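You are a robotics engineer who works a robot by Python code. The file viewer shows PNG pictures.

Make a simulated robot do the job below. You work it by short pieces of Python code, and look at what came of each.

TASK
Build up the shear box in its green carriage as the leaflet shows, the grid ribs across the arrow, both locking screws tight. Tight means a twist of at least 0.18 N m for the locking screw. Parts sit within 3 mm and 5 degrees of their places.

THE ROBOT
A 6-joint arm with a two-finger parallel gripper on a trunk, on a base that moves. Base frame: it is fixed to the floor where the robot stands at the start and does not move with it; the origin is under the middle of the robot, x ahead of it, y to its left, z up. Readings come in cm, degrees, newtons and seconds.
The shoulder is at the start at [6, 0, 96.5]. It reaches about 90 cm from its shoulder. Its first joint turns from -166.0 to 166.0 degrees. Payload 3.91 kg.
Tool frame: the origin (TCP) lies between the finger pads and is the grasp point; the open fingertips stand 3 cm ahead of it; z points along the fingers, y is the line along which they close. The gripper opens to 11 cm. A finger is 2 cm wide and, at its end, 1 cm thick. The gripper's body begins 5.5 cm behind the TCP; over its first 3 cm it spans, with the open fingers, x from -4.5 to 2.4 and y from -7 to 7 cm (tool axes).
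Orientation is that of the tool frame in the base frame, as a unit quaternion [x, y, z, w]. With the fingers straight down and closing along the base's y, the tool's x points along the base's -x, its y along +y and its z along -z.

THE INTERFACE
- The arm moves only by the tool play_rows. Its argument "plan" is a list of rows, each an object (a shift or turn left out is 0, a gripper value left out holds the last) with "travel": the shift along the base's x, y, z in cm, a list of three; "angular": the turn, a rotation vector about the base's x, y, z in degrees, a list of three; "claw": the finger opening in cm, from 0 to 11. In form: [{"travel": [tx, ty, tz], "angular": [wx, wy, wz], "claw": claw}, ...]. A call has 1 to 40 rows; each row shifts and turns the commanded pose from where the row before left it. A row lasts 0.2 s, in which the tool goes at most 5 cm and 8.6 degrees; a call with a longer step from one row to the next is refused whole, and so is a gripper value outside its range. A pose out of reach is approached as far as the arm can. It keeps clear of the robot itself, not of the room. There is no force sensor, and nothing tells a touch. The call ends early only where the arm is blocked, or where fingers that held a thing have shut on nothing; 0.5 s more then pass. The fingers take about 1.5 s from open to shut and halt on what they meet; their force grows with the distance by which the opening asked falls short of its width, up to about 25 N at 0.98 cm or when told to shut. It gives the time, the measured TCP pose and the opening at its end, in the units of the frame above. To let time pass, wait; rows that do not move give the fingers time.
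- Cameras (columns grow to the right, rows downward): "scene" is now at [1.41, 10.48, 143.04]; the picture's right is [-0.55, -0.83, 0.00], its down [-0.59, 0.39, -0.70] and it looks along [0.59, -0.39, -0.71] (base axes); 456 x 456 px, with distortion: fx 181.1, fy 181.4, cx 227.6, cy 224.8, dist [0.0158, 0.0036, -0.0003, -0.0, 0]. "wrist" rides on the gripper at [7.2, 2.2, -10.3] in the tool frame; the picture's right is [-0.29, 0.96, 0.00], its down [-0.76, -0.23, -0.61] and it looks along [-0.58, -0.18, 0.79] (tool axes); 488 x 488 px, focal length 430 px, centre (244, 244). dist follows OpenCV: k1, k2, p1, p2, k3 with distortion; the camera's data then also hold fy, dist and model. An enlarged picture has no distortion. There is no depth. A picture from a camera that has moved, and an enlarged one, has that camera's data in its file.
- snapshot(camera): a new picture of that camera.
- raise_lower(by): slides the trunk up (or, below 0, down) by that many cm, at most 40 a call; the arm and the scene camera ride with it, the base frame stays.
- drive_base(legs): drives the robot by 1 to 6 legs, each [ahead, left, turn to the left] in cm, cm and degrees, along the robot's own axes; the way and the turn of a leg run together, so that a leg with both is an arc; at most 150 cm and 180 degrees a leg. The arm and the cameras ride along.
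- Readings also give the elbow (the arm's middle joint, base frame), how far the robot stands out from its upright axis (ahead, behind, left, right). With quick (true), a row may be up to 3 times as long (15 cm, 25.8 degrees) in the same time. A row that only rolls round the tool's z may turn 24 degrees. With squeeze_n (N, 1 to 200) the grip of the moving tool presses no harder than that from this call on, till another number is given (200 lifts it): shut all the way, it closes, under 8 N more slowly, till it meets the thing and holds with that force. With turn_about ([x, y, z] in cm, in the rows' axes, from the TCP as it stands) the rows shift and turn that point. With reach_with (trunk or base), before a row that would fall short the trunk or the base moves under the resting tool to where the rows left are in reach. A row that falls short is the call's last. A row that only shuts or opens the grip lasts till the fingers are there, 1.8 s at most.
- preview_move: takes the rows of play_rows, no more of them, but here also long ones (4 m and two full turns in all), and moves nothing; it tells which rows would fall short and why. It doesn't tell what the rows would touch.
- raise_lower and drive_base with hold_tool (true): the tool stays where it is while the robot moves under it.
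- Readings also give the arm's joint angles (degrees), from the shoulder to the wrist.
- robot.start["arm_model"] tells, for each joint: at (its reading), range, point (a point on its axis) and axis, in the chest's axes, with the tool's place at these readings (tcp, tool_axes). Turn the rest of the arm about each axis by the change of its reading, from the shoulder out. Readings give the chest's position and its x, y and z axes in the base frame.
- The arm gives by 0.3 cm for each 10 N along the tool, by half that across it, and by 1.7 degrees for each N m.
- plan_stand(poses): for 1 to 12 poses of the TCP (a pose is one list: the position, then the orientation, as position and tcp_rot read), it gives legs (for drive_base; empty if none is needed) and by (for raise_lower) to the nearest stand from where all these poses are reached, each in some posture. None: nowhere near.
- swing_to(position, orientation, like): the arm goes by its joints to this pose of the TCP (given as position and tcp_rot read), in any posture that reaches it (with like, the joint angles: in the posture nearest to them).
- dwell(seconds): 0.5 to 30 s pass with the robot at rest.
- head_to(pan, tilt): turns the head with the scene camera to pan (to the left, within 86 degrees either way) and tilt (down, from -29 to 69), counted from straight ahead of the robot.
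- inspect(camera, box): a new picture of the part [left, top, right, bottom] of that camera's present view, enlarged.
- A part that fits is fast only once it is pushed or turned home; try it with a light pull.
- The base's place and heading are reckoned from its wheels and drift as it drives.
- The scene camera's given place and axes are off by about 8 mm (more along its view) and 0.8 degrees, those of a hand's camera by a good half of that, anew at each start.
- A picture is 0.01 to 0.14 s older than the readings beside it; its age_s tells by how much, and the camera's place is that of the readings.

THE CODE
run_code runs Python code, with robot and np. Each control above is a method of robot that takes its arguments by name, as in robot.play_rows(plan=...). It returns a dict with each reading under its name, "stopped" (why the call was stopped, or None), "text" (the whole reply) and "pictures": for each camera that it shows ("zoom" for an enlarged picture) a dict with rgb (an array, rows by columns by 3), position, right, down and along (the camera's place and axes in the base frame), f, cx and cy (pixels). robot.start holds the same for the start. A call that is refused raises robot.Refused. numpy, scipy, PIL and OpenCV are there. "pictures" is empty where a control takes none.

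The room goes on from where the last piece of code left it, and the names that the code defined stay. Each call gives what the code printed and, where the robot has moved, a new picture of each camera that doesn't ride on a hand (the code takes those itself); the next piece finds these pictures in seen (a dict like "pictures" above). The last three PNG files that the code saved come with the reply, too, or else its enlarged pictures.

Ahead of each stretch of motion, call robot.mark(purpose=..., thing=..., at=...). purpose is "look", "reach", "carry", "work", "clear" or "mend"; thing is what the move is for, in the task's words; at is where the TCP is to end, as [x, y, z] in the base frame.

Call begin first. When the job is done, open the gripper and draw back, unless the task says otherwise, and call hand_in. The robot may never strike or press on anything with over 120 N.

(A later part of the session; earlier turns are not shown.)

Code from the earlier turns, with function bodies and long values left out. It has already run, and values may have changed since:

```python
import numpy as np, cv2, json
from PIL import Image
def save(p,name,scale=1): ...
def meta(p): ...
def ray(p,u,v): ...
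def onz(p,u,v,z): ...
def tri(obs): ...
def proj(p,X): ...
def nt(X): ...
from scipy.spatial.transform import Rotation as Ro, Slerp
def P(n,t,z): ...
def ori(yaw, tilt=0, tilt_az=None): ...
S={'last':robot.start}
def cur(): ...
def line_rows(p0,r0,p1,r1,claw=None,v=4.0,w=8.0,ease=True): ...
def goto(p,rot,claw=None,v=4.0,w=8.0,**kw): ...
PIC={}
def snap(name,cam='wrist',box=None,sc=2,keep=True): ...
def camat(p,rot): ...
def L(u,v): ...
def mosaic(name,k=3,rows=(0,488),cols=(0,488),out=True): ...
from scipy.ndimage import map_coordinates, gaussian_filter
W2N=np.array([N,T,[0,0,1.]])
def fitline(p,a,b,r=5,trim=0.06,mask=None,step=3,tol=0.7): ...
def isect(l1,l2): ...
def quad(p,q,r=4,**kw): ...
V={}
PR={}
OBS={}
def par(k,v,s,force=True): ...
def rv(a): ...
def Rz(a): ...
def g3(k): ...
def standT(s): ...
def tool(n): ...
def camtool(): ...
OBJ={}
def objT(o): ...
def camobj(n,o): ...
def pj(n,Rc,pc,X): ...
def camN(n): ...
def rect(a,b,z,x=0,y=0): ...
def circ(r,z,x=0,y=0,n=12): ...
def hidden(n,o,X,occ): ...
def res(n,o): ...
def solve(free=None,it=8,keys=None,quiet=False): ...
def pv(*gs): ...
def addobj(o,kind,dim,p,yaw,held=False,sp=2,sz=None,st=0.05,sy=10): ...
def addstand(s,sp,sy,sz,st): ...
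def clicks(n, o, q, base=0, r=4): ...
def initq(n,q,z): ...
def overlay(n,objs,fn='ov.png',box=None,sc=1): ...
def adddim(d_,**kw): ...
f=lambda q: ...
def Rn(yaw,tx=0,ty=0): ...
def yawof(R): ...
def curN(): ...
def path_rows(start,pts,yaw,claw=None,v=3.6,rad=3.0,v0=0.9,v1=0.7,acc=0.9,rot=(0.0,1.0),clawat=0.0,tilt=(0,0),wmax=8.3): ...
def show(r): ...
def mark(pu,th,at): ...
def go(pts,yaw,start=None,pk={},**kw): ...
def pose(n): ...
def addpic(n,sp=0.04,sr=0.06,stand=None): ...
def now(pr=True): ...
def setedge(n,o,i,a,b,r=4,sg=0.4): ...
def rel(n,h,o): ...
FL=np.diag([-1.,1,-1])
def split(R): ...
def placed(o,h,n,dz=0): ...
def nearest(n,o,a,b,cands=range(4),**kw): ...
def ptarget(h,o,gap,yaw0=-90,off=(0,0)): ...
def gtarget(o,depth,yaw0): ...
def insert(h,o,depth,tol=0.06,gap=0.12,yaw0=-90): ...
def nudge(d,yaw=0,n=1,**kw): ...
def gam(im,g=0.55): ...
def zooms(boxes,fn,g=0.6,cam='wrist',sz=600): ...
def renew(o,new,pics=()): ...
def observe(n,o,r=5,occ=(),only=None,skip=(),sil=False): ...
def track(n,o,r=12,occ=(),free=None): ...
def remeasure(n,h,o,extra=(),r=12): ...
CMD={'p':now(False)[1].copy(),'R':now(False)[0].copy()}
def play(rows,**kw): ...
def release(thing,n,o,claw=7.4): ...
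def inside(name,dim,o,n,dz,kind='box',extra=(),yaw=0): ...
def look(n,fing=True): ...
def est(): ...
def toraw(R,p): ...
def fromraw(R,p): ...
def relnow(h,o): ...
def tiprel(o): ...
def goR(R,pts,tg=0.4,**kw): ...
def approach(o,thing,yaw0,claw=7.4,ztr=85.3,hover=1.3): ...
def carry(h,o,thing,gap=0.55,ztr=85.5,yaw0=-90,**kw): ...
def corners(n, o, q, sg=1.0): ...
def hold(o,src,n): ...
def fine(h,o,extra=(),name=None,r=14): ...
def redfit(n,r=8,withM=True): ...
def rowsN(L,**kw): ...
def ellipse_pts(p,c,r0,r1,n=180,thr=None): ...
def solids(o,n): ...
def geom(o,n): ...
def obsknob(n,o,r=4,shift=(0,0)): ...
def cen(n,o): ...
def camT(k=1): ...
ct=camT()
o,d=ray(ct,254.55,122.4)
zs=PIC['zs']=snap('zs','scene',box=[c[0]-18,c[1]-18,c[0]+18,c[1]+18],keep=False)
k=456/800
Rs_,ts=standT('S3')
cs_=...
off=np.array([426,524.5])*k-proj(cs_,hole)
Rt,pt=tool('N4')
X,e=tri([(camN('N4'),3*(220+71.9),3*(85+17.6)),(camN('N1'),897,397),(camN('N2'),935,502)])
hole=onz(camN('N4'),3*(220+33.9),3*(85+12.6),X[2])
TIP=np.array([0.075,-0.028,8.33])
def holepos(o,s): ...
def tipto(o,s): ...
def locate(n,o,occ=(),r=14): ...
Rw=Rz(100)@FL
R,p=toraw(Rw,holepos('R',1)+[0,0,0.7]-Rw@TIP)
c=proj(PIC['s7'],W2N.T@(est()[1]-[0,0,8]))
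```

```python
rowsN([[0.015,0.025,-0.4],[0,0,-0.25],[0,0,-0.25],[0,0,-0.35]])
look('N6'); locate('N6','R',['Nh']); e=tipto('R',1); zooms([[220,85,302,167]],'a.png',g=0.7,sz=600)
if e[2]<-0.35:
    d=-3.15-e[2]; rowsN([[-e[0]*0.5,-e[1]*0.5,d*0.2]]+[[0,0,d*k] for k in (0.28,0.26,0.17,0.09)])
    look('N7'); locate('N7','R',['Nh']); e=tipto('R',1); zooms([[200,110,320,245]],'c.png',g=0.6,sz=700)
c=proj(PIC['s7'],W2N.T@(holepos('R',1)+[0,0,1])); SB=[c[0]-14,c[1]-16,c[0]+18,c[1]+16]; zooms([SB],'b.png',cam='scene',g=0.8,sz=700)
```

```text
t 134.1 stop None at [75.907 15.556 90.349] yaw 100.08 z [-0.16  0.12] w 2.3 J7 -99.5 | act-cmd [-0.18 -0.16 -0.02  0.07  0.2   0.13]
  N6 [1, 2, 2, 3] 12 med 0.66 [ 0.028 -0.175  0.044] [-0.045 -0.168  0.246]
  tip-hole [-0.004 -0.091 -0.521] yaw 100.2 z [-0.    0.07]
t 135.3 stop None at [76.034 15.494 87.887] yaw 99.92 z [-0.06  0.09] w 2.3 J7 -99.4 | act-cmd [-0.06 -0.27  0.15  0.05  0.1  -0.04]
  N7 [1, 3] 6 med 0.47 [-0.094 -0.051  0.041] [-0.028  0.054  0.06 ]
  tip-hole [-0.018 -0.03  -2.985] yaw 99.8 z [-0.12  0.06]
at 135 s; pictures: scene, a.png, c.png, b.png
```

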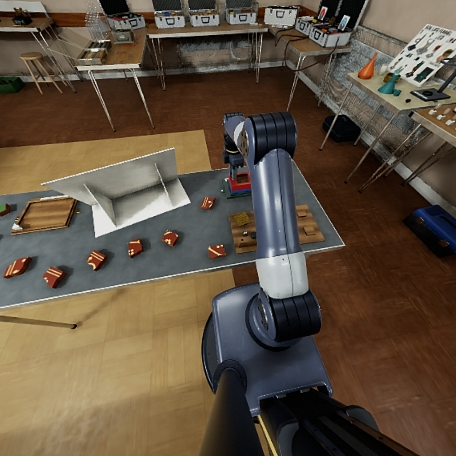

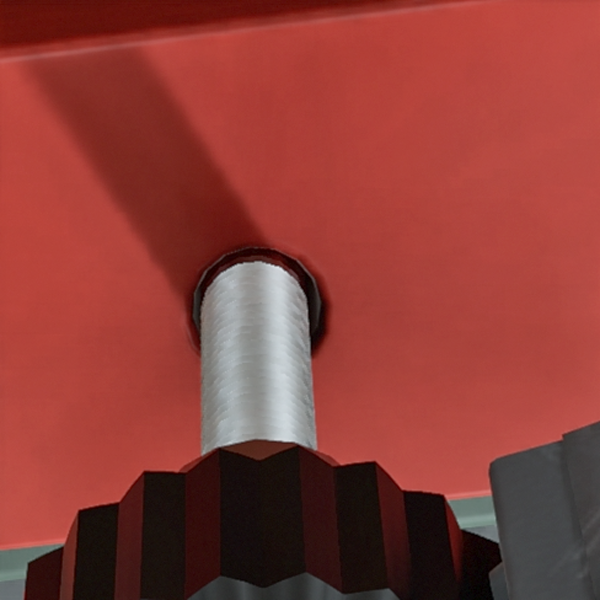

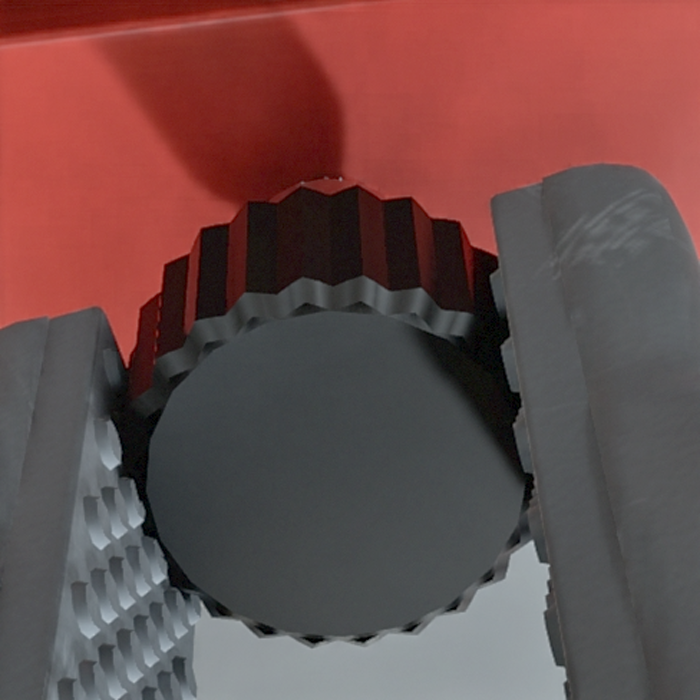

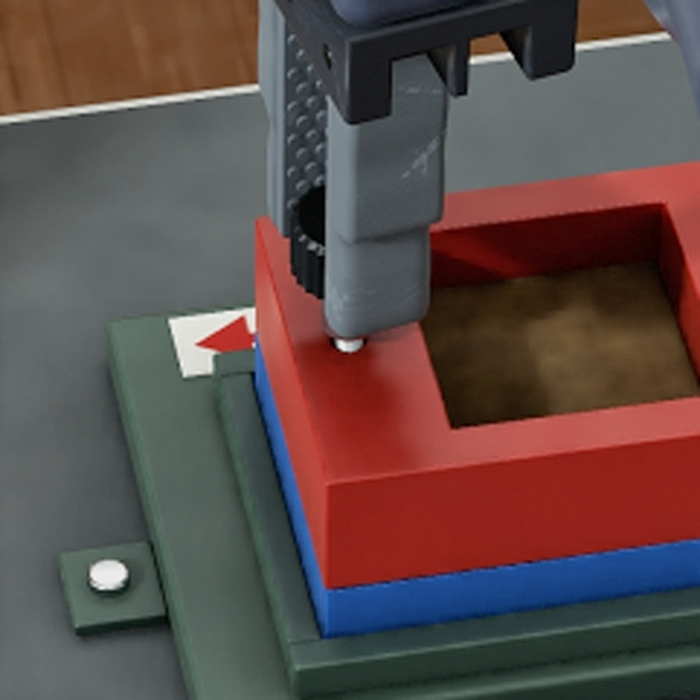

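```python
def locate(n,o,occ=(),r=14):
    addpic(n,0.1,0.1); a=observe(n,o,r,occ=occ,only=[0,1,2,3,8,9,10,11],sil=True); observe(n,'C',r,occ=[o,'B2',*occ],only=[24,26,27]); solve([n],quiet=True)
    for rr in (9,4):
        b=observe(n,o,rr,occ=occ,skip=[4,5,6,7,12,13,14,15]+(list(range(16,40)) if rr>5 else [])); c=observe(n,'C',rr,occ=[o,'B2',*occ],only=[24,26,27]); solve([n],quiet=True)
    print(' ',n,b[:9],len(b),c,'med',np.median(np.abs(res(n,o))).round(2),'C',res(n,'C').round(1) if c else '',g3(n+'.p'),g3(n+'.r'))
locate('N7','R',['Nh']); tipto('R',1)
mark('work','left locking screw',est()[1]-[0,0,0.6])
rowsN([[0,0,-0.15],[0,0,-0.15]])
look('N8'); locate('N8','R',['Nh']); e=tipto('R',1); overlay('N8',['R','Nh','C','F'],sc=0.7); print(obsknob('N8','Nh',5),np.abs(res('N8','Nh')).mean())
```

```text
N7 [1, 2, 3, 9, 10, 11] 6 [24, 27] med 0.91 C [-0.6 -0.6 -0.7 -1.2] [-0.072 -0.041  0.037] [-0.122  0.288  0.113]
  tip-hole [-0.029 -0.033 -2.989] yaw 99.9 z [-0.36 -0.03]
t 135.9 stop None at [76.036 15.498 87.886] yaw 99.91 z [-0.1   0.09] w 2.28 J7 -99.4 | act-cmd [-0.06 -0.27  0.44  0.04  0.14 -0.04]
  N8 [1, 2, 3, 9, 10, 11] 6 [24, 27] med 0.85 C [-0.5 -0.7 -0.5 -1. ] [-0.074 -0.051  0.033] [-0.11   0.247  0.109]
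  tip-hole [-0.029 -0.039 -2.995] yaw 99.8 z [-0.35 -0.03]
26 0.80769230769229
at 136 s; pictures: scene, ov.png
```

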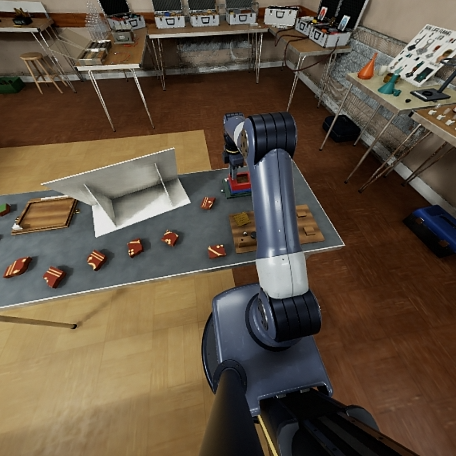

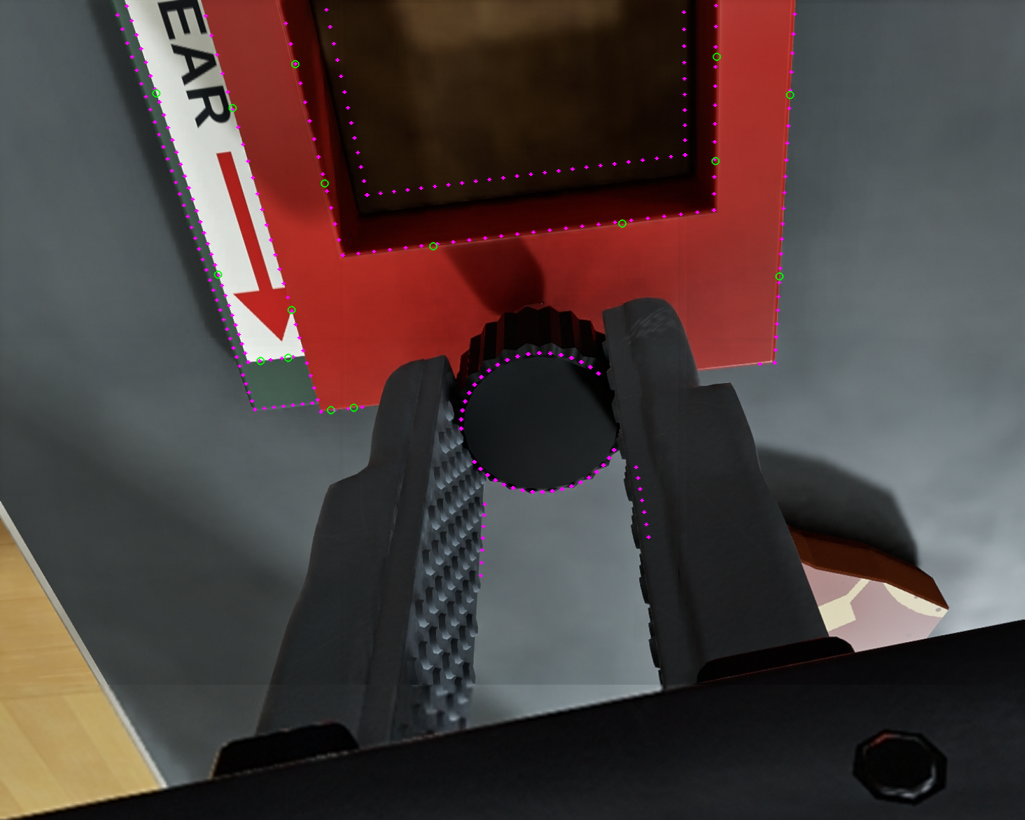

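```python
def turn(deg,step=8.3,dz=0.0,ax=(0.087,-0.012,0)):
    R,p=est(); off=W2N.T@(R@np.array(ax,float)); n=int(np.ceil(abs(deg)/step))
    rows=[{'travel':[0,0,dz/n],'angular':[0,0,-deg/n]}]*n
    CMD['p']=CMD['p']+R@np.array(ax,float)-Rz(-deg)@R@np.array(ax,float)
    return play(rows,turn_about=[float(x) for x in off])
KB=[205,135,315,245]
def knobpic(name): return snap(name,box=KB,keep=False)['rgb']
k0=knobpic('k0')
turn(262)
k1=knobpic('k1'); Image.fromarray(gam(np.hstack([k0,k1]),0.6)).save('a.png')
look('N9'); locate('N9','R',['Nh']); e=tipto('R',1); overlay('N9',['R','Nh','C','F'],sc=0.7); zooms([SB],'b.png',cam='scene',g=0.8,sz=700)
```

```text
t 142.8 stop None at [75.913 15.449 87.736] yaw -161.81 z [0.08 0.01] w 2.28 J7 162.3 | act-cmd [-0.13 -0.19  0.29 -0.02 -0.13  0.23]
  N9 [1, 2, 3, 3, 8, 9, 10, 11] 8 [] med 0.68 C  [ 0.031 -0.044  0.178] [-0.028 -0.137  0.068]
  tip-hole [ 0.055  0.039 -3.   ] yaw -161.9 z [ 0.2  -0.02]
at 143 s; pictures: scene, a.png, ov.png, b.png
```

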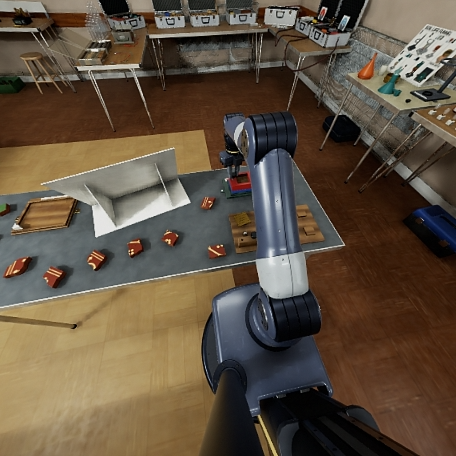

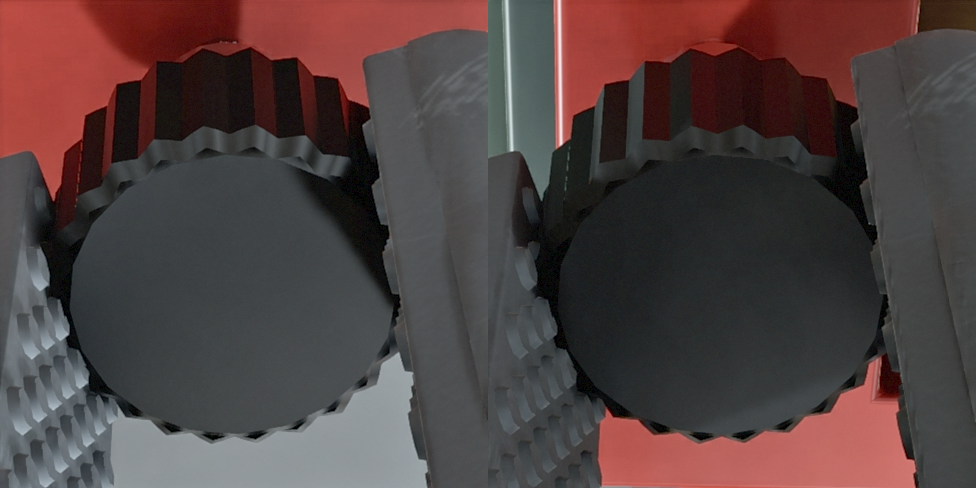

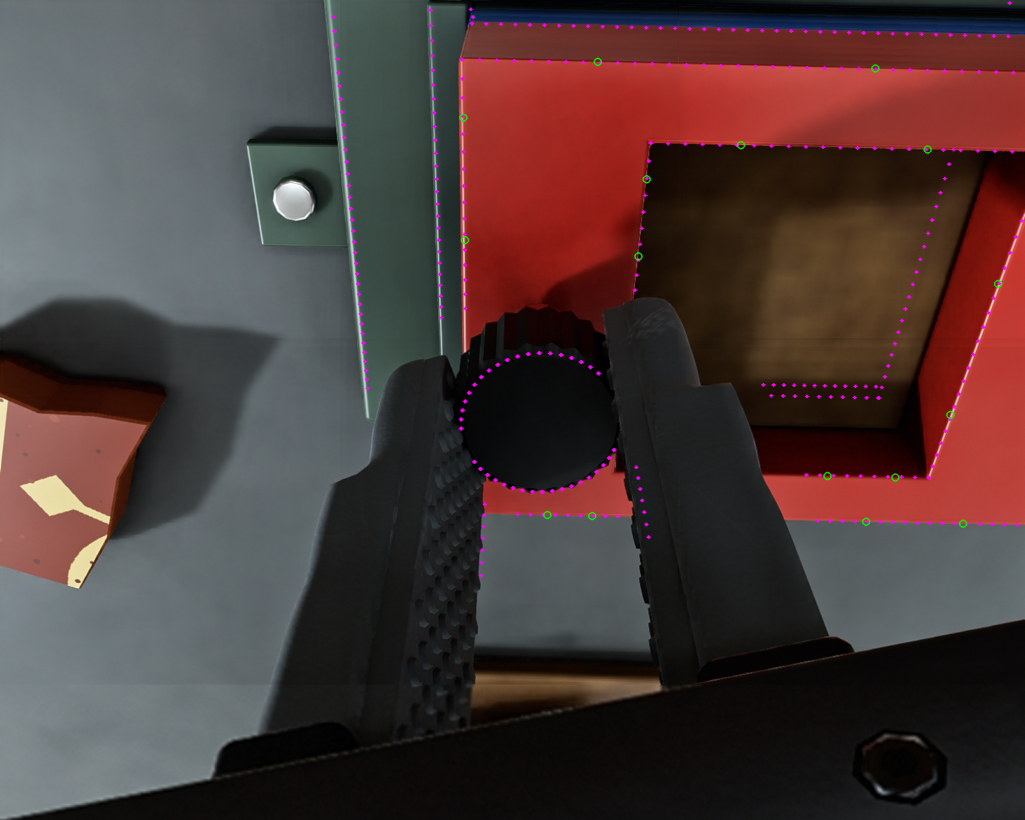

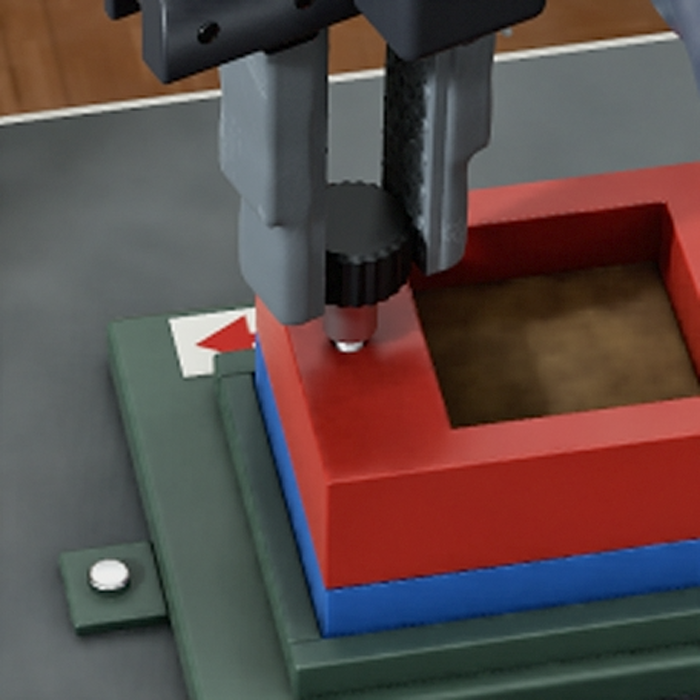

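```python
import glob,os
fs=sorted(glob.glob('*_zoom.png'),key=lambda s:int(s.split('_')[0]))
sc=[f for f in fs[-60:] if Image.open(f).size==(456,456)]; print(sc)
ims=[np.array(Image.open(f).convert('RGB')) for f in sc[-2:]]
Image.fromarray(np.hstack([cv2.resize(gam(i[185:250,195:260],0.8),None,fx=9,fy=9,interpolation=cv2.INTER_CUBIC) for i in ims])).save('a.png')
for i in ims: print(i[212:234,224:231,1].mean(1).round())
```

```text
[]
Traceback (most recent call last):
  File "code77", line 6, in <module>
    Image.fromarray(np.hstack([cv2.resize(gam(i[185:250,195:260],0.8),None,fx=9,fy=9,interpolation=cv2.INTER_CUBIC) for i in ims])).save('a.png')
                    ~~~~~~~~~^^^^^^^^^^^^^^^^^^^^^^^^^^^^^^^^^^^^^^^^^^^^^^^^^^^^^^^^^^^^^^^^^^^^^^^^^^^^^^^^^^^^^^^^^^^^^^^^^^^^^
ValueError: need at least one array to concatenate
at 143 s; pictures: none, as the robot has not moved
```

```python
def scrop(name,box,reg=(180,255,190,265),n=3):
    im=np.mean([snap(name,'scene',box=box,keep=False)['rgb'].astype(float) for i in range(n)],0); PIC[name]['avg']=im
    return cv2.resize(gam(im[reg[0]:reg[1],reg[2]:reg[3]],0.8),None,fx=8,fy=8,interpolation=cv2.INTER_CUBIC)
CR=[scrop('sL1',SB)]; Image.fromarray(CR[0]).save('a.png')
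print(observe('N9','C',8,occ=['R','B2','Nh'],only=[0,16]))
solve(); pv('R','Rd','he')
for n in ('N5','N6','N7','N8','N9'):
    R,p=tool(n); print(n,p+R@TIP-holepos('R',1),g3(n+'.p'),res(n,'R')[:16].round(1))
```

```text
[0, 16]
n 3404 median 0.36 out 47
R p0=75.622(0.02) p1=10.699(0.03) p2=82.572(0.04) r0=-0.033(0.04) r1=0.008(0.04) r2=-90.300(0.06)
Rd a=12.015(0.01) b=8.420(0.01) c=6.183(0.01) h=3.139(0.01) d=4.722(0.01) q=0.364(0.00)
he p0=-0.386(0.02) r0=0.446(0.02) p1=-0.441(0.01) r1=0.342(0.03) p2=0.918(0.03) r2=0.301(0.02) f=1.000(0.00)
N5 [-0.017 -0.031  0.745] [ 0.164  0.051 -0.029] [-0.1 -0.2 -0.6 -0.5  0.2  0.6  0.6 -0.3  0.2  0.3 -1.6 -1.7 -0.6 -0.6 -0.2 -0.5]
N6 [-0.008 -0.073 -0.526] [ 0.02  -0.13   0.005] [-0.4  3.5  4.2  5.3 -1.7 -0.5 -1.1  0.7 -0.1  0.8  0.9  2.4 -0.5 -0.1 -0.2 -0.3]
N7 [-0.027 -0.026 -2.988] [-0.099 -0.025  0.004] [-0.   0.6  0.4  0.3  0.1  0.2 -0.4 -0.1 -1.3 -1.  -1.  -1. ]
N8 [-0.027 -0.032 -2.994] [-0.101 -0.035 -0.   ] [-0.1  0.5  0.4  0.3  0.1  0.3 -0.4 -0.2 -1.2 -0.9 -1.1 -1. ]
N9 [ 0.038  0.03  -3.005] [ 0.014 -0.017  0.138] [-1.  -0.8  0.3  1.  -0.3 -0.4 -0.   0.2  0.8  0.6 -0.1  0.2 -0.6 -0.3 -0.5 -0.4]
at 143 s; pictures: a.png
```

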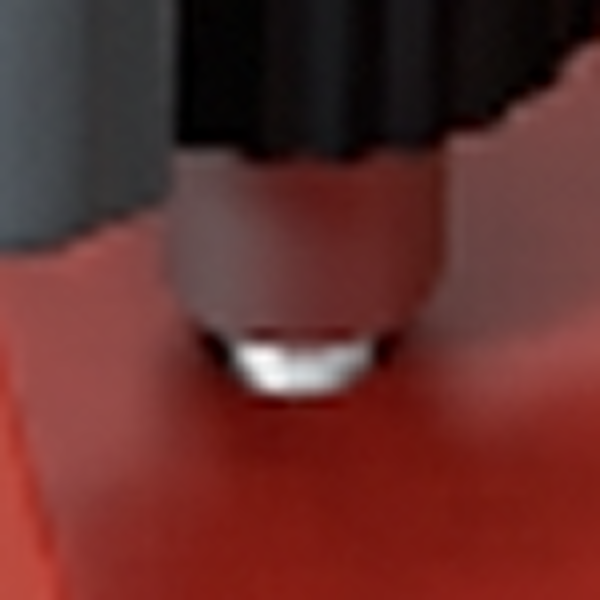

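```python
def roll_rows(deg,step=23.5):
    n=int(np.ceil(abs(deg)/step))+1; w=np.r_[0.5,np.ones(n-2),0.5]; w=w/w.sum()
    zt=Ro.from_quat(S['last']['tcp_rot']).apply([0,0,1]); zt=np.array([0,0,-1.])
    return [{'angular':[float(x) for x in zt*deg*k]} for k in w]
def knobrel(n,s,name,zz):
    addobj(name,'knob','Nd',holepos('R',s)+[0,0,zz],0,sp=0.15,sz=0.3,st=0.5,sy=1e-3); obsknob(n,name,9); solve([name],quiet=True); k=obsknob(n,name); solve([name],quiet=True)
    R,p=tool(n); e=p+R@[0,0,2.5]-g3(name+'.p'); print('  knob-hole',g3(name+'.p')-holepos('R',s),k,'pad-knob',e); del OBS[(n,name)]; return e
rows=[{'travel':[0,0,0.25]},{'claw':4.0}]+roll_rows(-325); print(robot.preview_move(plan=rows)['text'])
play(rows); S['held']=None
look('N10',fing=False); locate('N10','R',['Nh']); e=knobrel('N10',1,'Nx',3.5); overlay('N10',['R','Nx','C','F'],sc=0.7)
CR.append(scrop('sL2',SB)); Image.fromarray(np.hstack(CR[-2:])).save('a.png')
```

```text
every row is in reach
t 146.9 stop None at [75.968 15.499 87.596] yaw 163.00 z [-0.08  0.02] w 4.02 J7 -162.6 | act-cmd [-0.07 -0.14 -0.1  -0.04  0.06  0.05]
  N10 [1, 2, 3, 3, 8, 9, 10, 11] 8 [24] med 0.7 C [-1.6 -1.6] [-0.013 -0.069  0.168] [-0.195  0.093  0.03 ]
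  knob-hole [ 0.021 -0.001  3.452] 37 pad-knob [-0.052 -0.019 -0.737]
at 147 s; pictures: scene, ov.png, a.png
```

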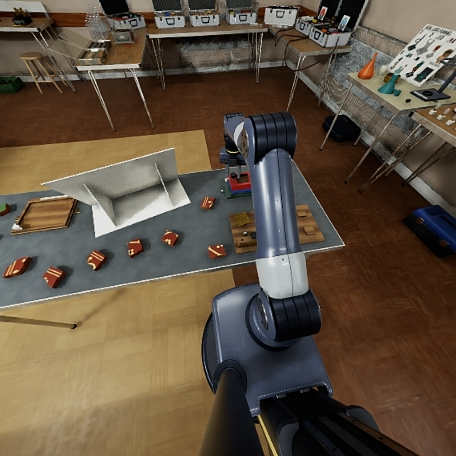

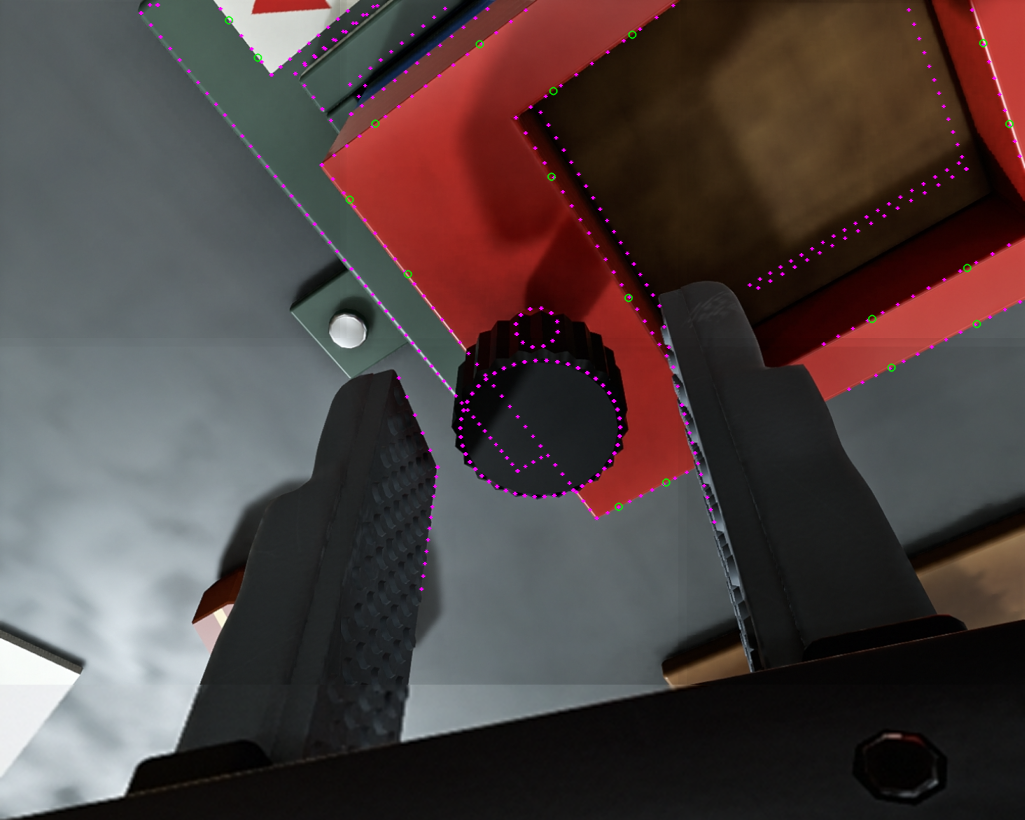

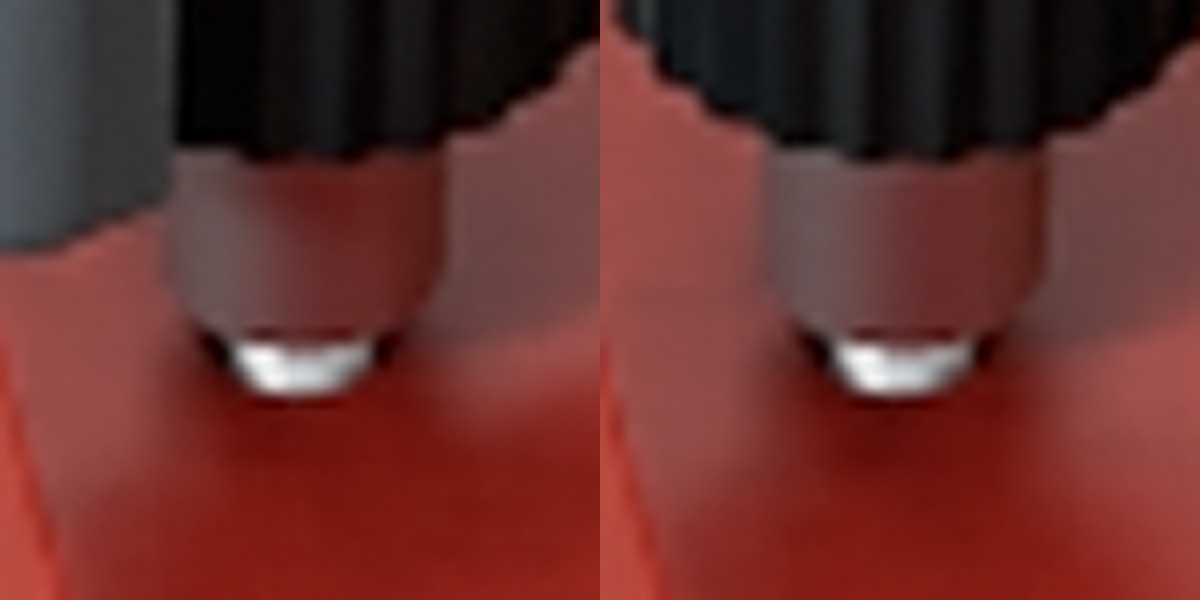

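```python
play([{'travel':[float(x) for x in W2N.T@np.array([0.04,0.015,0])],'claw':1.5},{'claw':1.5}]); S['held']='Nh'
k0=knobpic('k0')
play([{'travel':[0,0,-0.2]}]+roll_rows(325))
k1=knobpic('k1'); Image.fromarray(gam(np.hstack([k0,k1]),0.6)).save('b.png')
look('N11',fing=False); locate('N11','R',['Nh']); e=knobrel('N11',1,'Nx',3.35); knobrel('N9',1,'Nx',3.5)
CR.append(scrop('sL3',SB)); Image.fromarray(np.hstack(CR[-2:])).save('a.png')
```

```text
t 147.8 stop None at [76.012 15.43  87.68 ] yaw 162.66 z [-0.3   0.01] w 2.34 J7 -162.1 | act-cmd [-0.07 -0.23 -0.01 -0.04  0.28 -0.29]
t 151.4 stop None at [76.03  15.494 87.593] yaw -162.02 z [-0.21 -0.02] w 2.34 J7 162.5 | act-cmd [-0.05 -0.16  0.1  -0.06  0.16  0.03]
  N11 [1, 2, 3, 3, 8, 9, 10, 11] 8 [] med 0.62 C  [-0.05  -0.062  0.105] [ 0.005 -0.159  0.151]
  knob-hole [0.029 0.017 3.364] 31 pad-knob [-0.03  -0.027 -0.714]
  knob-hole [0.017 0.028 3.457] 31 pad-knob [-0.061 -0.04  -0.632]
at 151 s; pictures: scene, b.png, a.png
```

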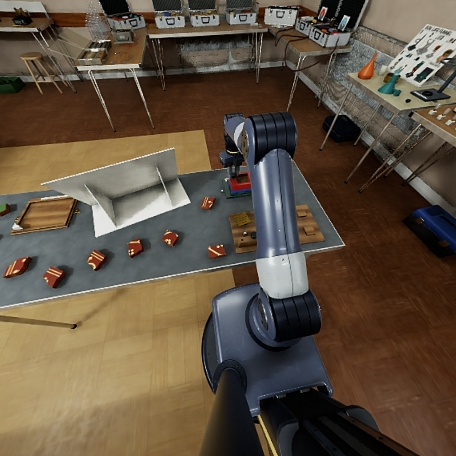

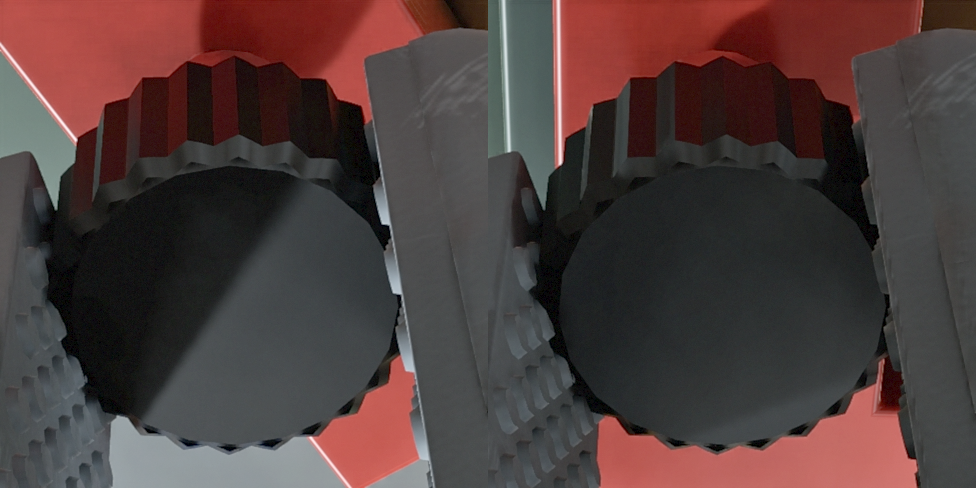

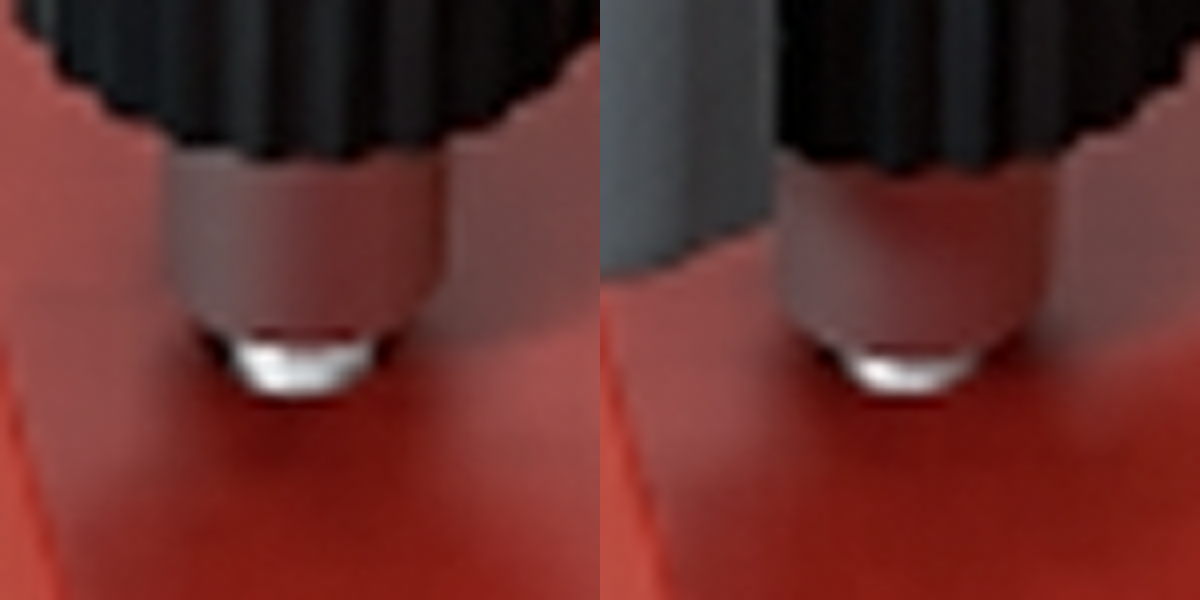

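```python
def tooth(name):
    # phase of the knurl (degrees, modulo 15) along the knob's far rim, in the tool's frame
    p=PIC[name]; Rc,pc=camtool(); c=dict(position=pc,right=Rc[:,0],down=Rc[:,1],along=Rc[:,2],f=p['f'],cx=p['cx'],cy=p['cy'])
    g=np.sqrt(p['rgb'].astype(np.float32).mean(2)+6); a=np.radians(np.linspace(150,240,360,endpoint=False)); k=S['kt']
    v=np.mean([map_coordinates(g,(proj(c,np.c_[k[0]+r*np.cos(a),k[1]+r*np.sin(a),k[2]+0.15+0*a])-0.5).T[::-1],order=1) for r in np.linspace(1.24,1.32,5)],0)
    v=v-np.polyval(np.polyfit(a,v,3),a); z=(v*np.hanning(360)*np.exp(-24j*a)).sum(); return (np.degrees(np.angle(z))/24)%15,abs(z)
def knobrel(n,s,name,zz,o='R'):
    addobj(name,'knob','Nd',holepos(o,s)+[0,0,zz],0,sp=0.15,sz=0.3,st=0.3,sy=1e-3); obsknob(n,name,9); solve([name],quiet=True); k=obsknob(n,name); solve([name],quiet=True)
    R,p=tool(n); e=p+R@[0,0,2.5]-g3(name+'.p'); h=g3(name+'.p')-holepos(o,s); print('  knob-hole',h,k,'pad-knob',e); del OBS[(n,name)]; S['kt']=R.T@(g3(name+'.p')-p); S['kh']=h[2]; return e
def check(s,box):
    S['k']+=1; n='N%d'%(S['k']+100); look(n,fing=False); locate(n,'R',['Nh']+S.get('occ',[])); e=knobrel(n,s,'Nx',S['kh']-0.05)
    for k in [k for k in OBS if k[0]==n]: del OBS[k]
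    for i in range(3):
        for q in 'pr': PR[f'{n}.{q}{i}']=(V[f'{n}.{q}{i}'],0.1)
    PIC[n].pop('sm',None); CR.append(scrop('s'+n,box)); return e
def twist(deg,s,box):
    k0=knobpic('k0'); h0=S['kh']; play(roll_rows(deg)); k1=knobpic('k1'); check(s,box)
    a,b=tooth('k0'),tooth('k1'); sl=(b[0]-a[0]+7.5)%15-7.5; print('  ADV %.3f of %.3f  slip %.1f'%(h0-S['kh'],deg/3600,sl),np.round(a,1),np.round(b,1))
    Image.fromarray(gam(np.hstack([k0,k1]),0.6)).save('b.png'); Image.fromarray(np.hstack(CR[-3:])).resize((1200,400)).save('a.png')
    return h0-S['kh'],sl
def regrip(dz=-0.09,to=-167):
    j=S['last']['joint angles'][-1]
    play(([{'travel':[0,0,dz],'claw':3.6}] if dz else [])+[{'claw':3.6}]+roll_rows(to-j)+[{'claw':1.5}])
knobrel('N11',1,'Nx',3.35); print(tooth('k0'),tooth('k1'))
for i in range(3):
    regrip(0 if i==0 else -0.09); adv,sl=twist(334,1,SB)
    if adv<0.065 or abs(sl)>1.5: break
```

```text
knob-hole [0.029 0.017 3.363] 31 pad-knob [-0.029 -0.027 -0.713]
(np.float64(5.119506533985271), np.float64(193.63060958387658)) (np.float64(4.875830575541854), np.float64(182.13288414404767))
t 156.1 stop None at [76.07  15.509 87.464] yaw 167.23 z [-0.29  0.23] w 2.34 J7 -166.9 | act-cmd [-0.01 -0.15 -0.03  0.18  0.27 -0.23]
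t 159.6 stop None at [76.127 15.396 87.319] yaw -166.71 z [-0.25  0.05] w 2.34 J7 167.1 | act-cmd [ 0.05 -0.26 -0.17  0.01  0.21 -0.16]
  N109 [1, 2, 3, 3, 8, 9, 10, 11] 8 [] med 0.39 C  [-0.109  0.045  0.089] [-0.014 -0.104  0.075]
  knob-hole [0.022 0.018 3.27 ] 31 pad-knob [ 0.011 -0.016 -0.911]
  ADV 0.093 of 0.093  slip 0.0 [  5.9 181.2] [  5.9 182.3]
t 164.5 stop None at [76.047 15.399 87.372] yaw 167.59 z [-0.02  0.06] w 2.32 J7 -167.1 | act-cmd [-0.03 -0.26 -0.03  0.   -0.    0.03]
t 168.1 stop None at [76.059 15.358 87.245] yaw -166.70 z [-0.07  0.09] w 2.32 J7 167.0 | act-cmd [-0.02 -0.3  -0.16  0.05  0.02 -0.25]
  N110 [1, 2, 3, 3, 8, 9, 10, 11] 8 [] med 0.44 C  [-0.078  0.075  0.123] [ 0.031 -0.112  0.179]
  knob-hole [0.03  0.02  3.182] 30 pad-knob [-0.024 -0.024 -0.862]
  ADV 0.088 of 0.093  slip -0.1 [  1.6 185.9] [  1.5 188.6]
t 172.8 stop None at [76.001 15.452 87.363] yaw 167.35 z [-0.43 -0.02] w 2.28 J7 -166.7 | act-cmd [-0.08 -0.2   0.05 -0.08  0.4  -0.2 ]
t 176.4 stop None at [76.054 15.428 87.132] yaw -166.06 z [-0.21 -0.08] w 2.28 J7 166.7 | act-cmd [-0.03 -0.23 -0.18 -0.12  0.16  0.38]
  N111 [1, 2, 3, 3, 8, 9, 10, 11] 8 [] med 0.59 C  [-0.1    0.008  0.285] [-0.    -0.096  0.198]
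  knob-hole [0.037 0.018 3.139] 29 pad-knob [-0.066 -0.028 -0.771]
  ADV 0.042 of 0.093  slip -5.1 [13.  36.4] [  7.9 171.4]
at 176 s; pictures: scene, b.png, a.png
```

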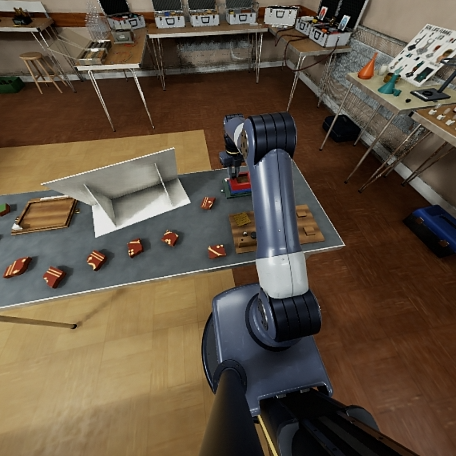

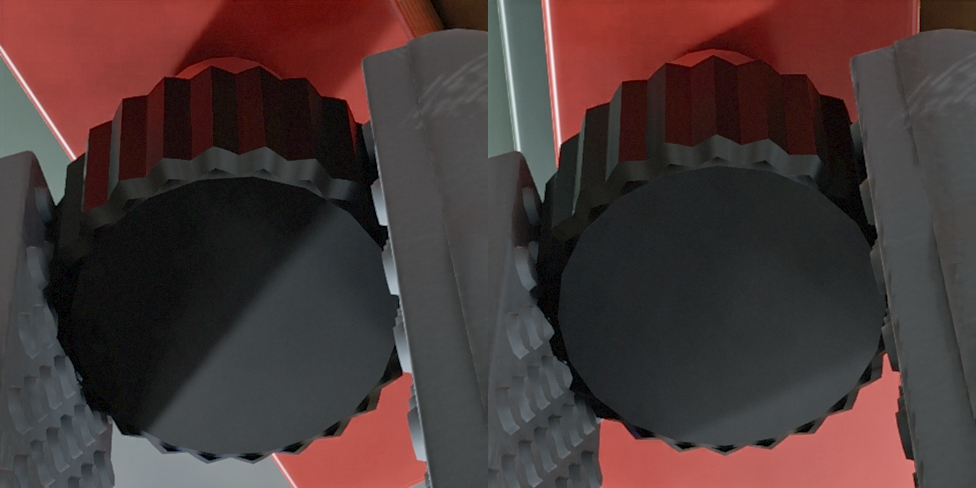

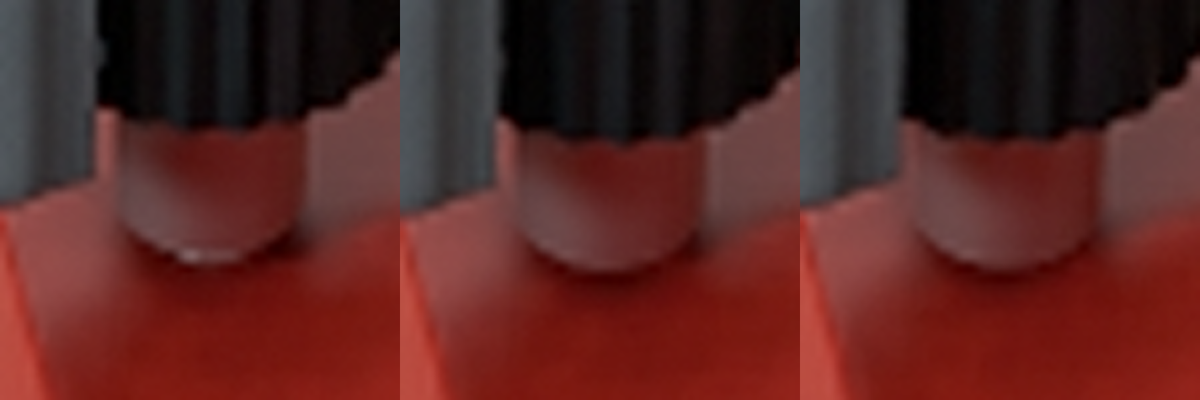

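```python
play([{'claw':3.4}]+roll_rows(-38)+[{'claw':0}]); print(S['last']['stopped'])
adv,sl=twist(37.5,1,SB)
```

```text
t 178.3 stop None at [75.893 15.516 87.307] yaw -128.37 z [-0.17 -0.04] w 2.28 J7 128.9 | act-cmd [-0.19 -0.14 -0.   -0.05  0.11  0.08]
None
t 179.4 stop None at [75.904 15.377 87.346] yaw -165.81 z [-0.31 -0.11] w 2.24 J7 166.4 | act-cmd [-0.18 -0.28  0.03 -0.14  0.26  0.13]
  N112 [1, 2, 3, 3, 8, 9, 10, 11] 8 [] med 0.39 C  [0.052 0.057 0.039] [ 0.002 -0.109  0.118]
  knob-hole [0.023 0.02  3.13 ] 28 pad-knob [-0.052 -0.032 -0.794]
  ADV 0.009 of 0.010  slip 3.7 [ 1.4 90.6] [  5.1 170.6]
at 179 s; pictures: scene, b.png, a.png
```

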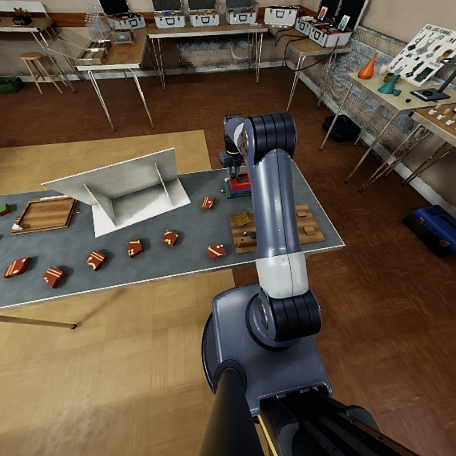

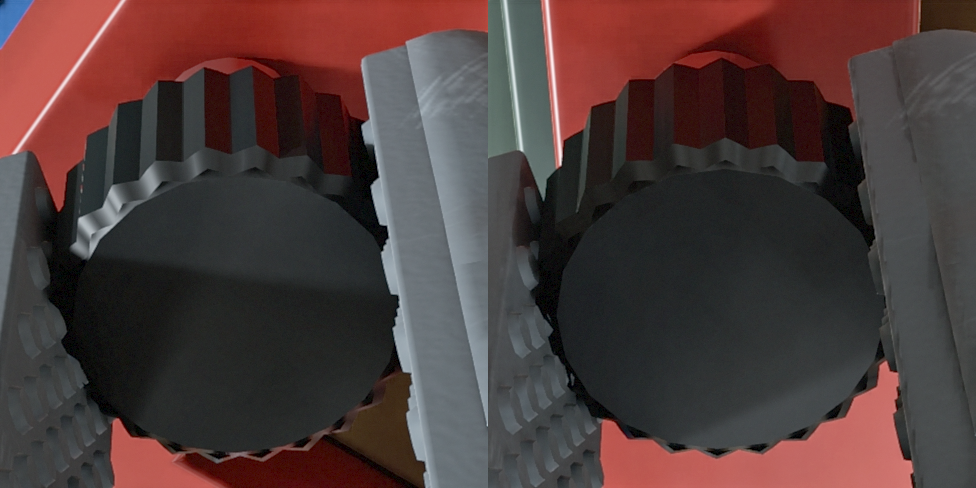

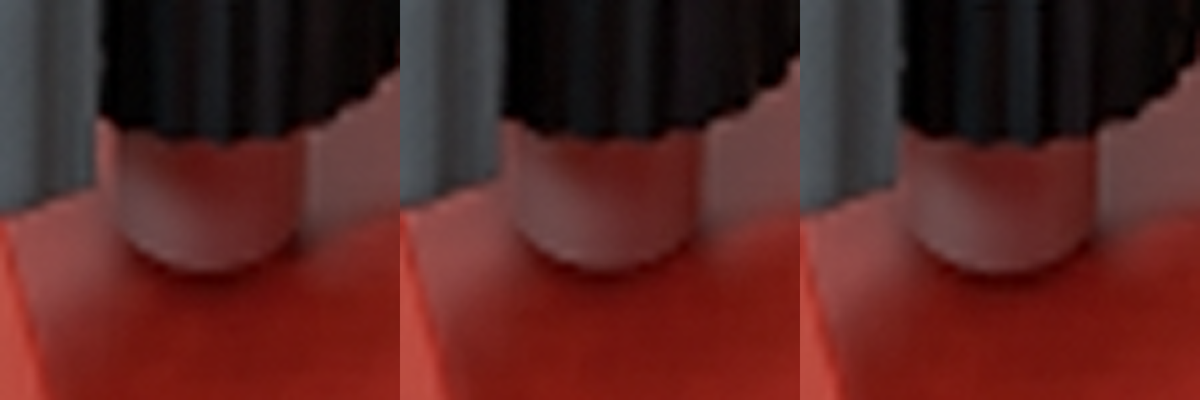

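```python
st=est(); mark('clear','left locking screw',st[1]+[0,0,4]); play([{'claw':4.4}]); S['held']=None
addobj('SL','knob','Nd',holepos('R',1)+[0.02,0.02,3.13],0); OBJ['SL']['solid']=[((-1.3,-1.3,-1.6),(1.3,1.3,0)),((-0.62,-0.62,-3.15),(0.62,0.62,0))]; S['occ']=['SL']
R,p=toraw(Rz(0)@FL,g3('NR.p')+[0,0,4.2]); mark('reach','right locking screw',p-[0,0,2.5])
go([np.r_[st[1][:2],92],np.r_[p[:2],91],p],0,start=st,rot=(1.5,0.5),tilt=split(st[0])[1]*0.6)
look('N20'); obsknob('N20','NR',14); solve(['N20'],quiet=True); print(obsknob('N20','NR',6)); solve(['N20'],quiet=True); print(obsknob('N20','NR'),observe('N20','G0',3,skip=[4,5,6,7])); solve(['N20']); pv('N20'); tiprel('NR'); overlay('N20',['NR','G0','F'],sc=0.8)
```

```text
t 179.9 stop None at [75.92  15.622 87.237] yaw -165.92 z [-0.4  -0.13] w 4.38 J7 166.5 | act-cmd [-0.16 -0.04 -0.07 -0.16  0.35  0.02]
to [44.484 13.54  87.814] 0 22 rows
t 185.3 stop None at [44.492 13.48  87.794] yaw -0.21 z [-0.34 -0.03] w 4.38 J7 -2.7 | act-cmd [-0.12 -0.28  0.05  0.13  0.04  0.04]
35
34 [2, 3, 3, 3, 3, 9, 11, 13, 15, 17, 20, 21, 22, 23, 24, 25, 26, 27]
n 108 median 0.29 out 4
N20 p0=-0.058(0.01) r0=0.033(0.07) p1=0.030(0.01) r1=0.101(0.03) p2=-0.076(0.02) r2=0.035(0.04) w=4.397(0.00)
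  tip-top [-0.072 -0.031  1.104] dyaw -0.32 z [-0.42 -0.01]
at 185 s; pictures: scene, ov.png
```

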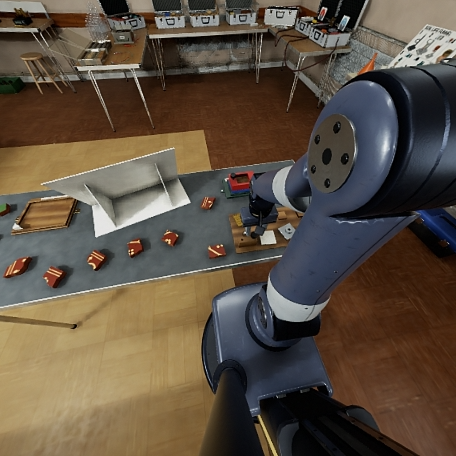

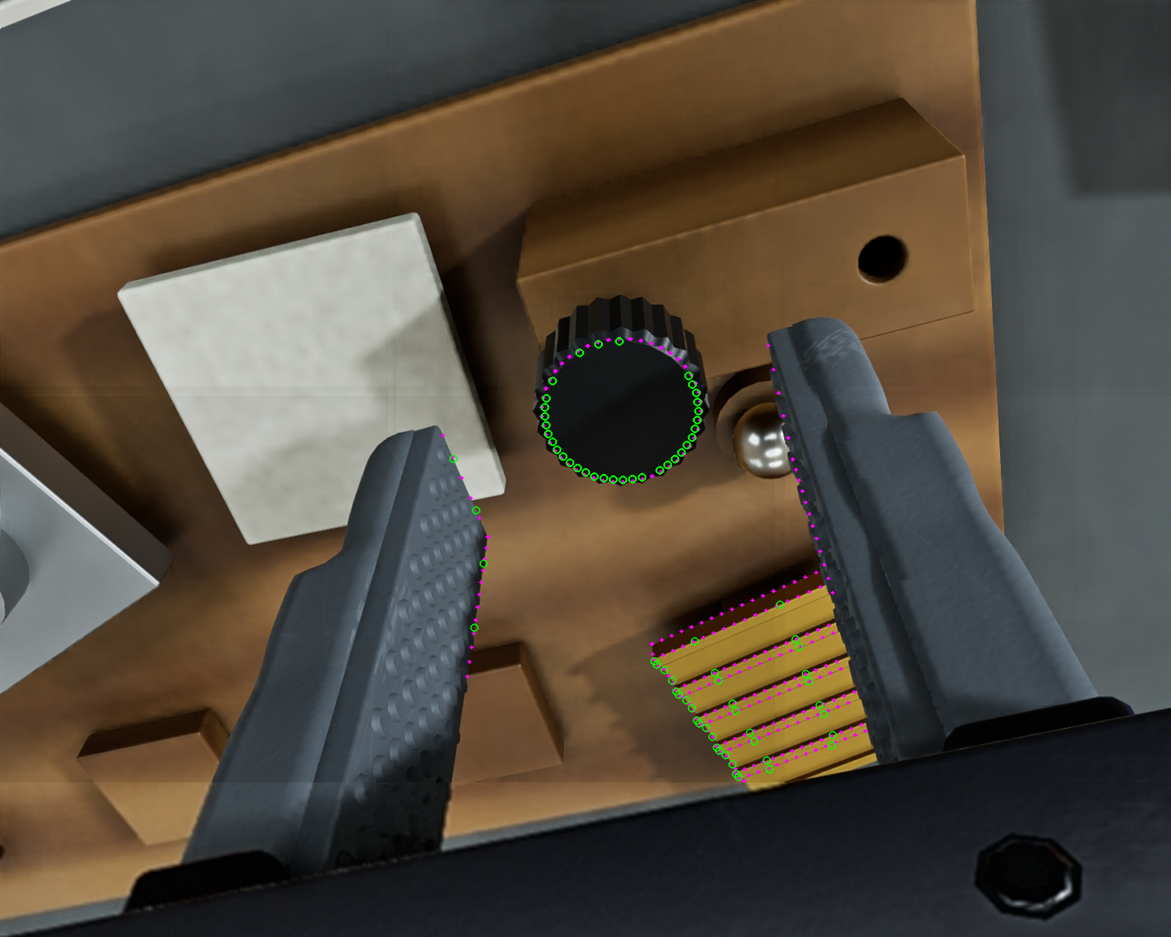

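```python
q=[np.array(a)/0.8 for a in [(117,294),(418,217),(505,493),(248,545)]]
c,y=initq('N20',q,78.15); addobj('U0','box','Sd',c,y,sz=0.1); track('N20','U0',5); pv('U0')
R,p=toraw(Rz(-0.3)@FL,g3('NR.p')+[0,0,3-1.25]); goR(R,[p],v=1.0)
r=play([{'claw':1.2}]); S['held']='Nh'; look('N21')
for k in [k for k in OBS if k[1]=='Nh']: del OBS[k]
sol=OBJ['Nh']['solid']; hold('Nh','NR','N21'); OBJ['Nh']['solid']=sol; par('Nh.r2',0,1e-3); obsknob('N21','Nh',12); solve(['Nh'],quiet=True); print(obsknob('N21','Nh')); solve(['Nh']); pv('Nh')
assert 2.1<r['width']<2.8 and abs(V['Nh.p0'])<0.25
st=est(); Rw=Rz(100)@FL; R,p=toraw(Rw,holepos('R',-1)+[0,0,0.95]-Rw@np.r_[objT('Nh')[1][:2],8.33]); mark('carry','right locking screw',p-[0,0,4])
rows=[{'travel':[0,0,z]} for z in (0.4,0.8,1.2,1.6)]; st2=(st[0],st[1]+[0,0,4.0]); y,t=split(R); t0=split(st[0])[1]
rows+=path_rows(st2,[np.r_[st[1][:2],93.6],np.r_[p[:2],93.6],p],y,tilt=t0+(t-t0)*0.4,v0=1.7,v=3.4,rot=(1,1)); print(robot.preview_move(plan=rows)['text']); play(rows)
look('N22'); locate('N22','R',['Nh','SL']); tipto('R',-1); overlay('N22',['R','Nh','SL','F'],sc=0.7)
c=proj(PIC['s7'],W2N.T@(holepos('R',-1)+[0,0,1])); SB2=[c[0]-14,c[1]-16,c[0]+18,c[1]+16]; zooms([SB2],'b.png',cam='scene',g=0.8,sz=912)
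zooms([[220,85,302,167]],'a.png',g=0.7,sz=820)
```

```text
sides [6.07, 6.0, 5.99, 5.95] [44.787  7.216 78.15 ] 86.28
N20 U0 [2, 3, 3, 4, 5] [0, 1, 2, 3, 3, 4, 5] res 0.3
U0 p0=44.784(0.01) p1=7.196(0.01) p2=78.166(0.02) r0=-0.003(0.05) r1=-0.000(0.05) r2=85.891(0.08)
to [44.483 13.54  85.364] -0.16 3 rows
t 186.4 stop None at [44.494 13.508 85.35 ] yaw -0.25 z [-0.46 -0.05] w 4.38 J7 -2.7 | act-cmd [-0.16 -0.29 -0.04  0.11  0.33 -0.01]
t 187.1 stop None at [44.555 13.537 85.313] yaw -0.35 z [ 0.14 -0.25] w 2.3 J7 -2.5 | act-cmd [-0.1  -0.26 -0.07 -0.09 -0.28 -0.12]
27
n 54 median 0.27 out 0
Nh p0=-0.002(0.01) p1=-0.022(0.01) p2=-1.738(0.03) r0=0.151(0.32) r1=-0.414(0.43) r2=-0.000(0.00)
every row is in reach
t 192.0 stop None at [75.89   6.072 91.614] yaw 99.88 z [ 0.14 -0.41] w 2.3 J7 -108.2 | act-cmd [-0.14 -0.18 -0.29  0.02 -0.11 -0.38]
  N22 [0, 1, 3, 10, 16, 17, 18, 27] 8 [26, 27] med 0.72 C [ 1.9  1.4  0.6 -1. ] [-0.039 -0.105  0.146] [-0.294  0.094 -0.158]
  tip-hole [-0.054 -0.202  0.879] yaw 99.6 z [ 0.07 -0.72]
at 192 s; pictures: scene, ov.png, b.png, a.png
```

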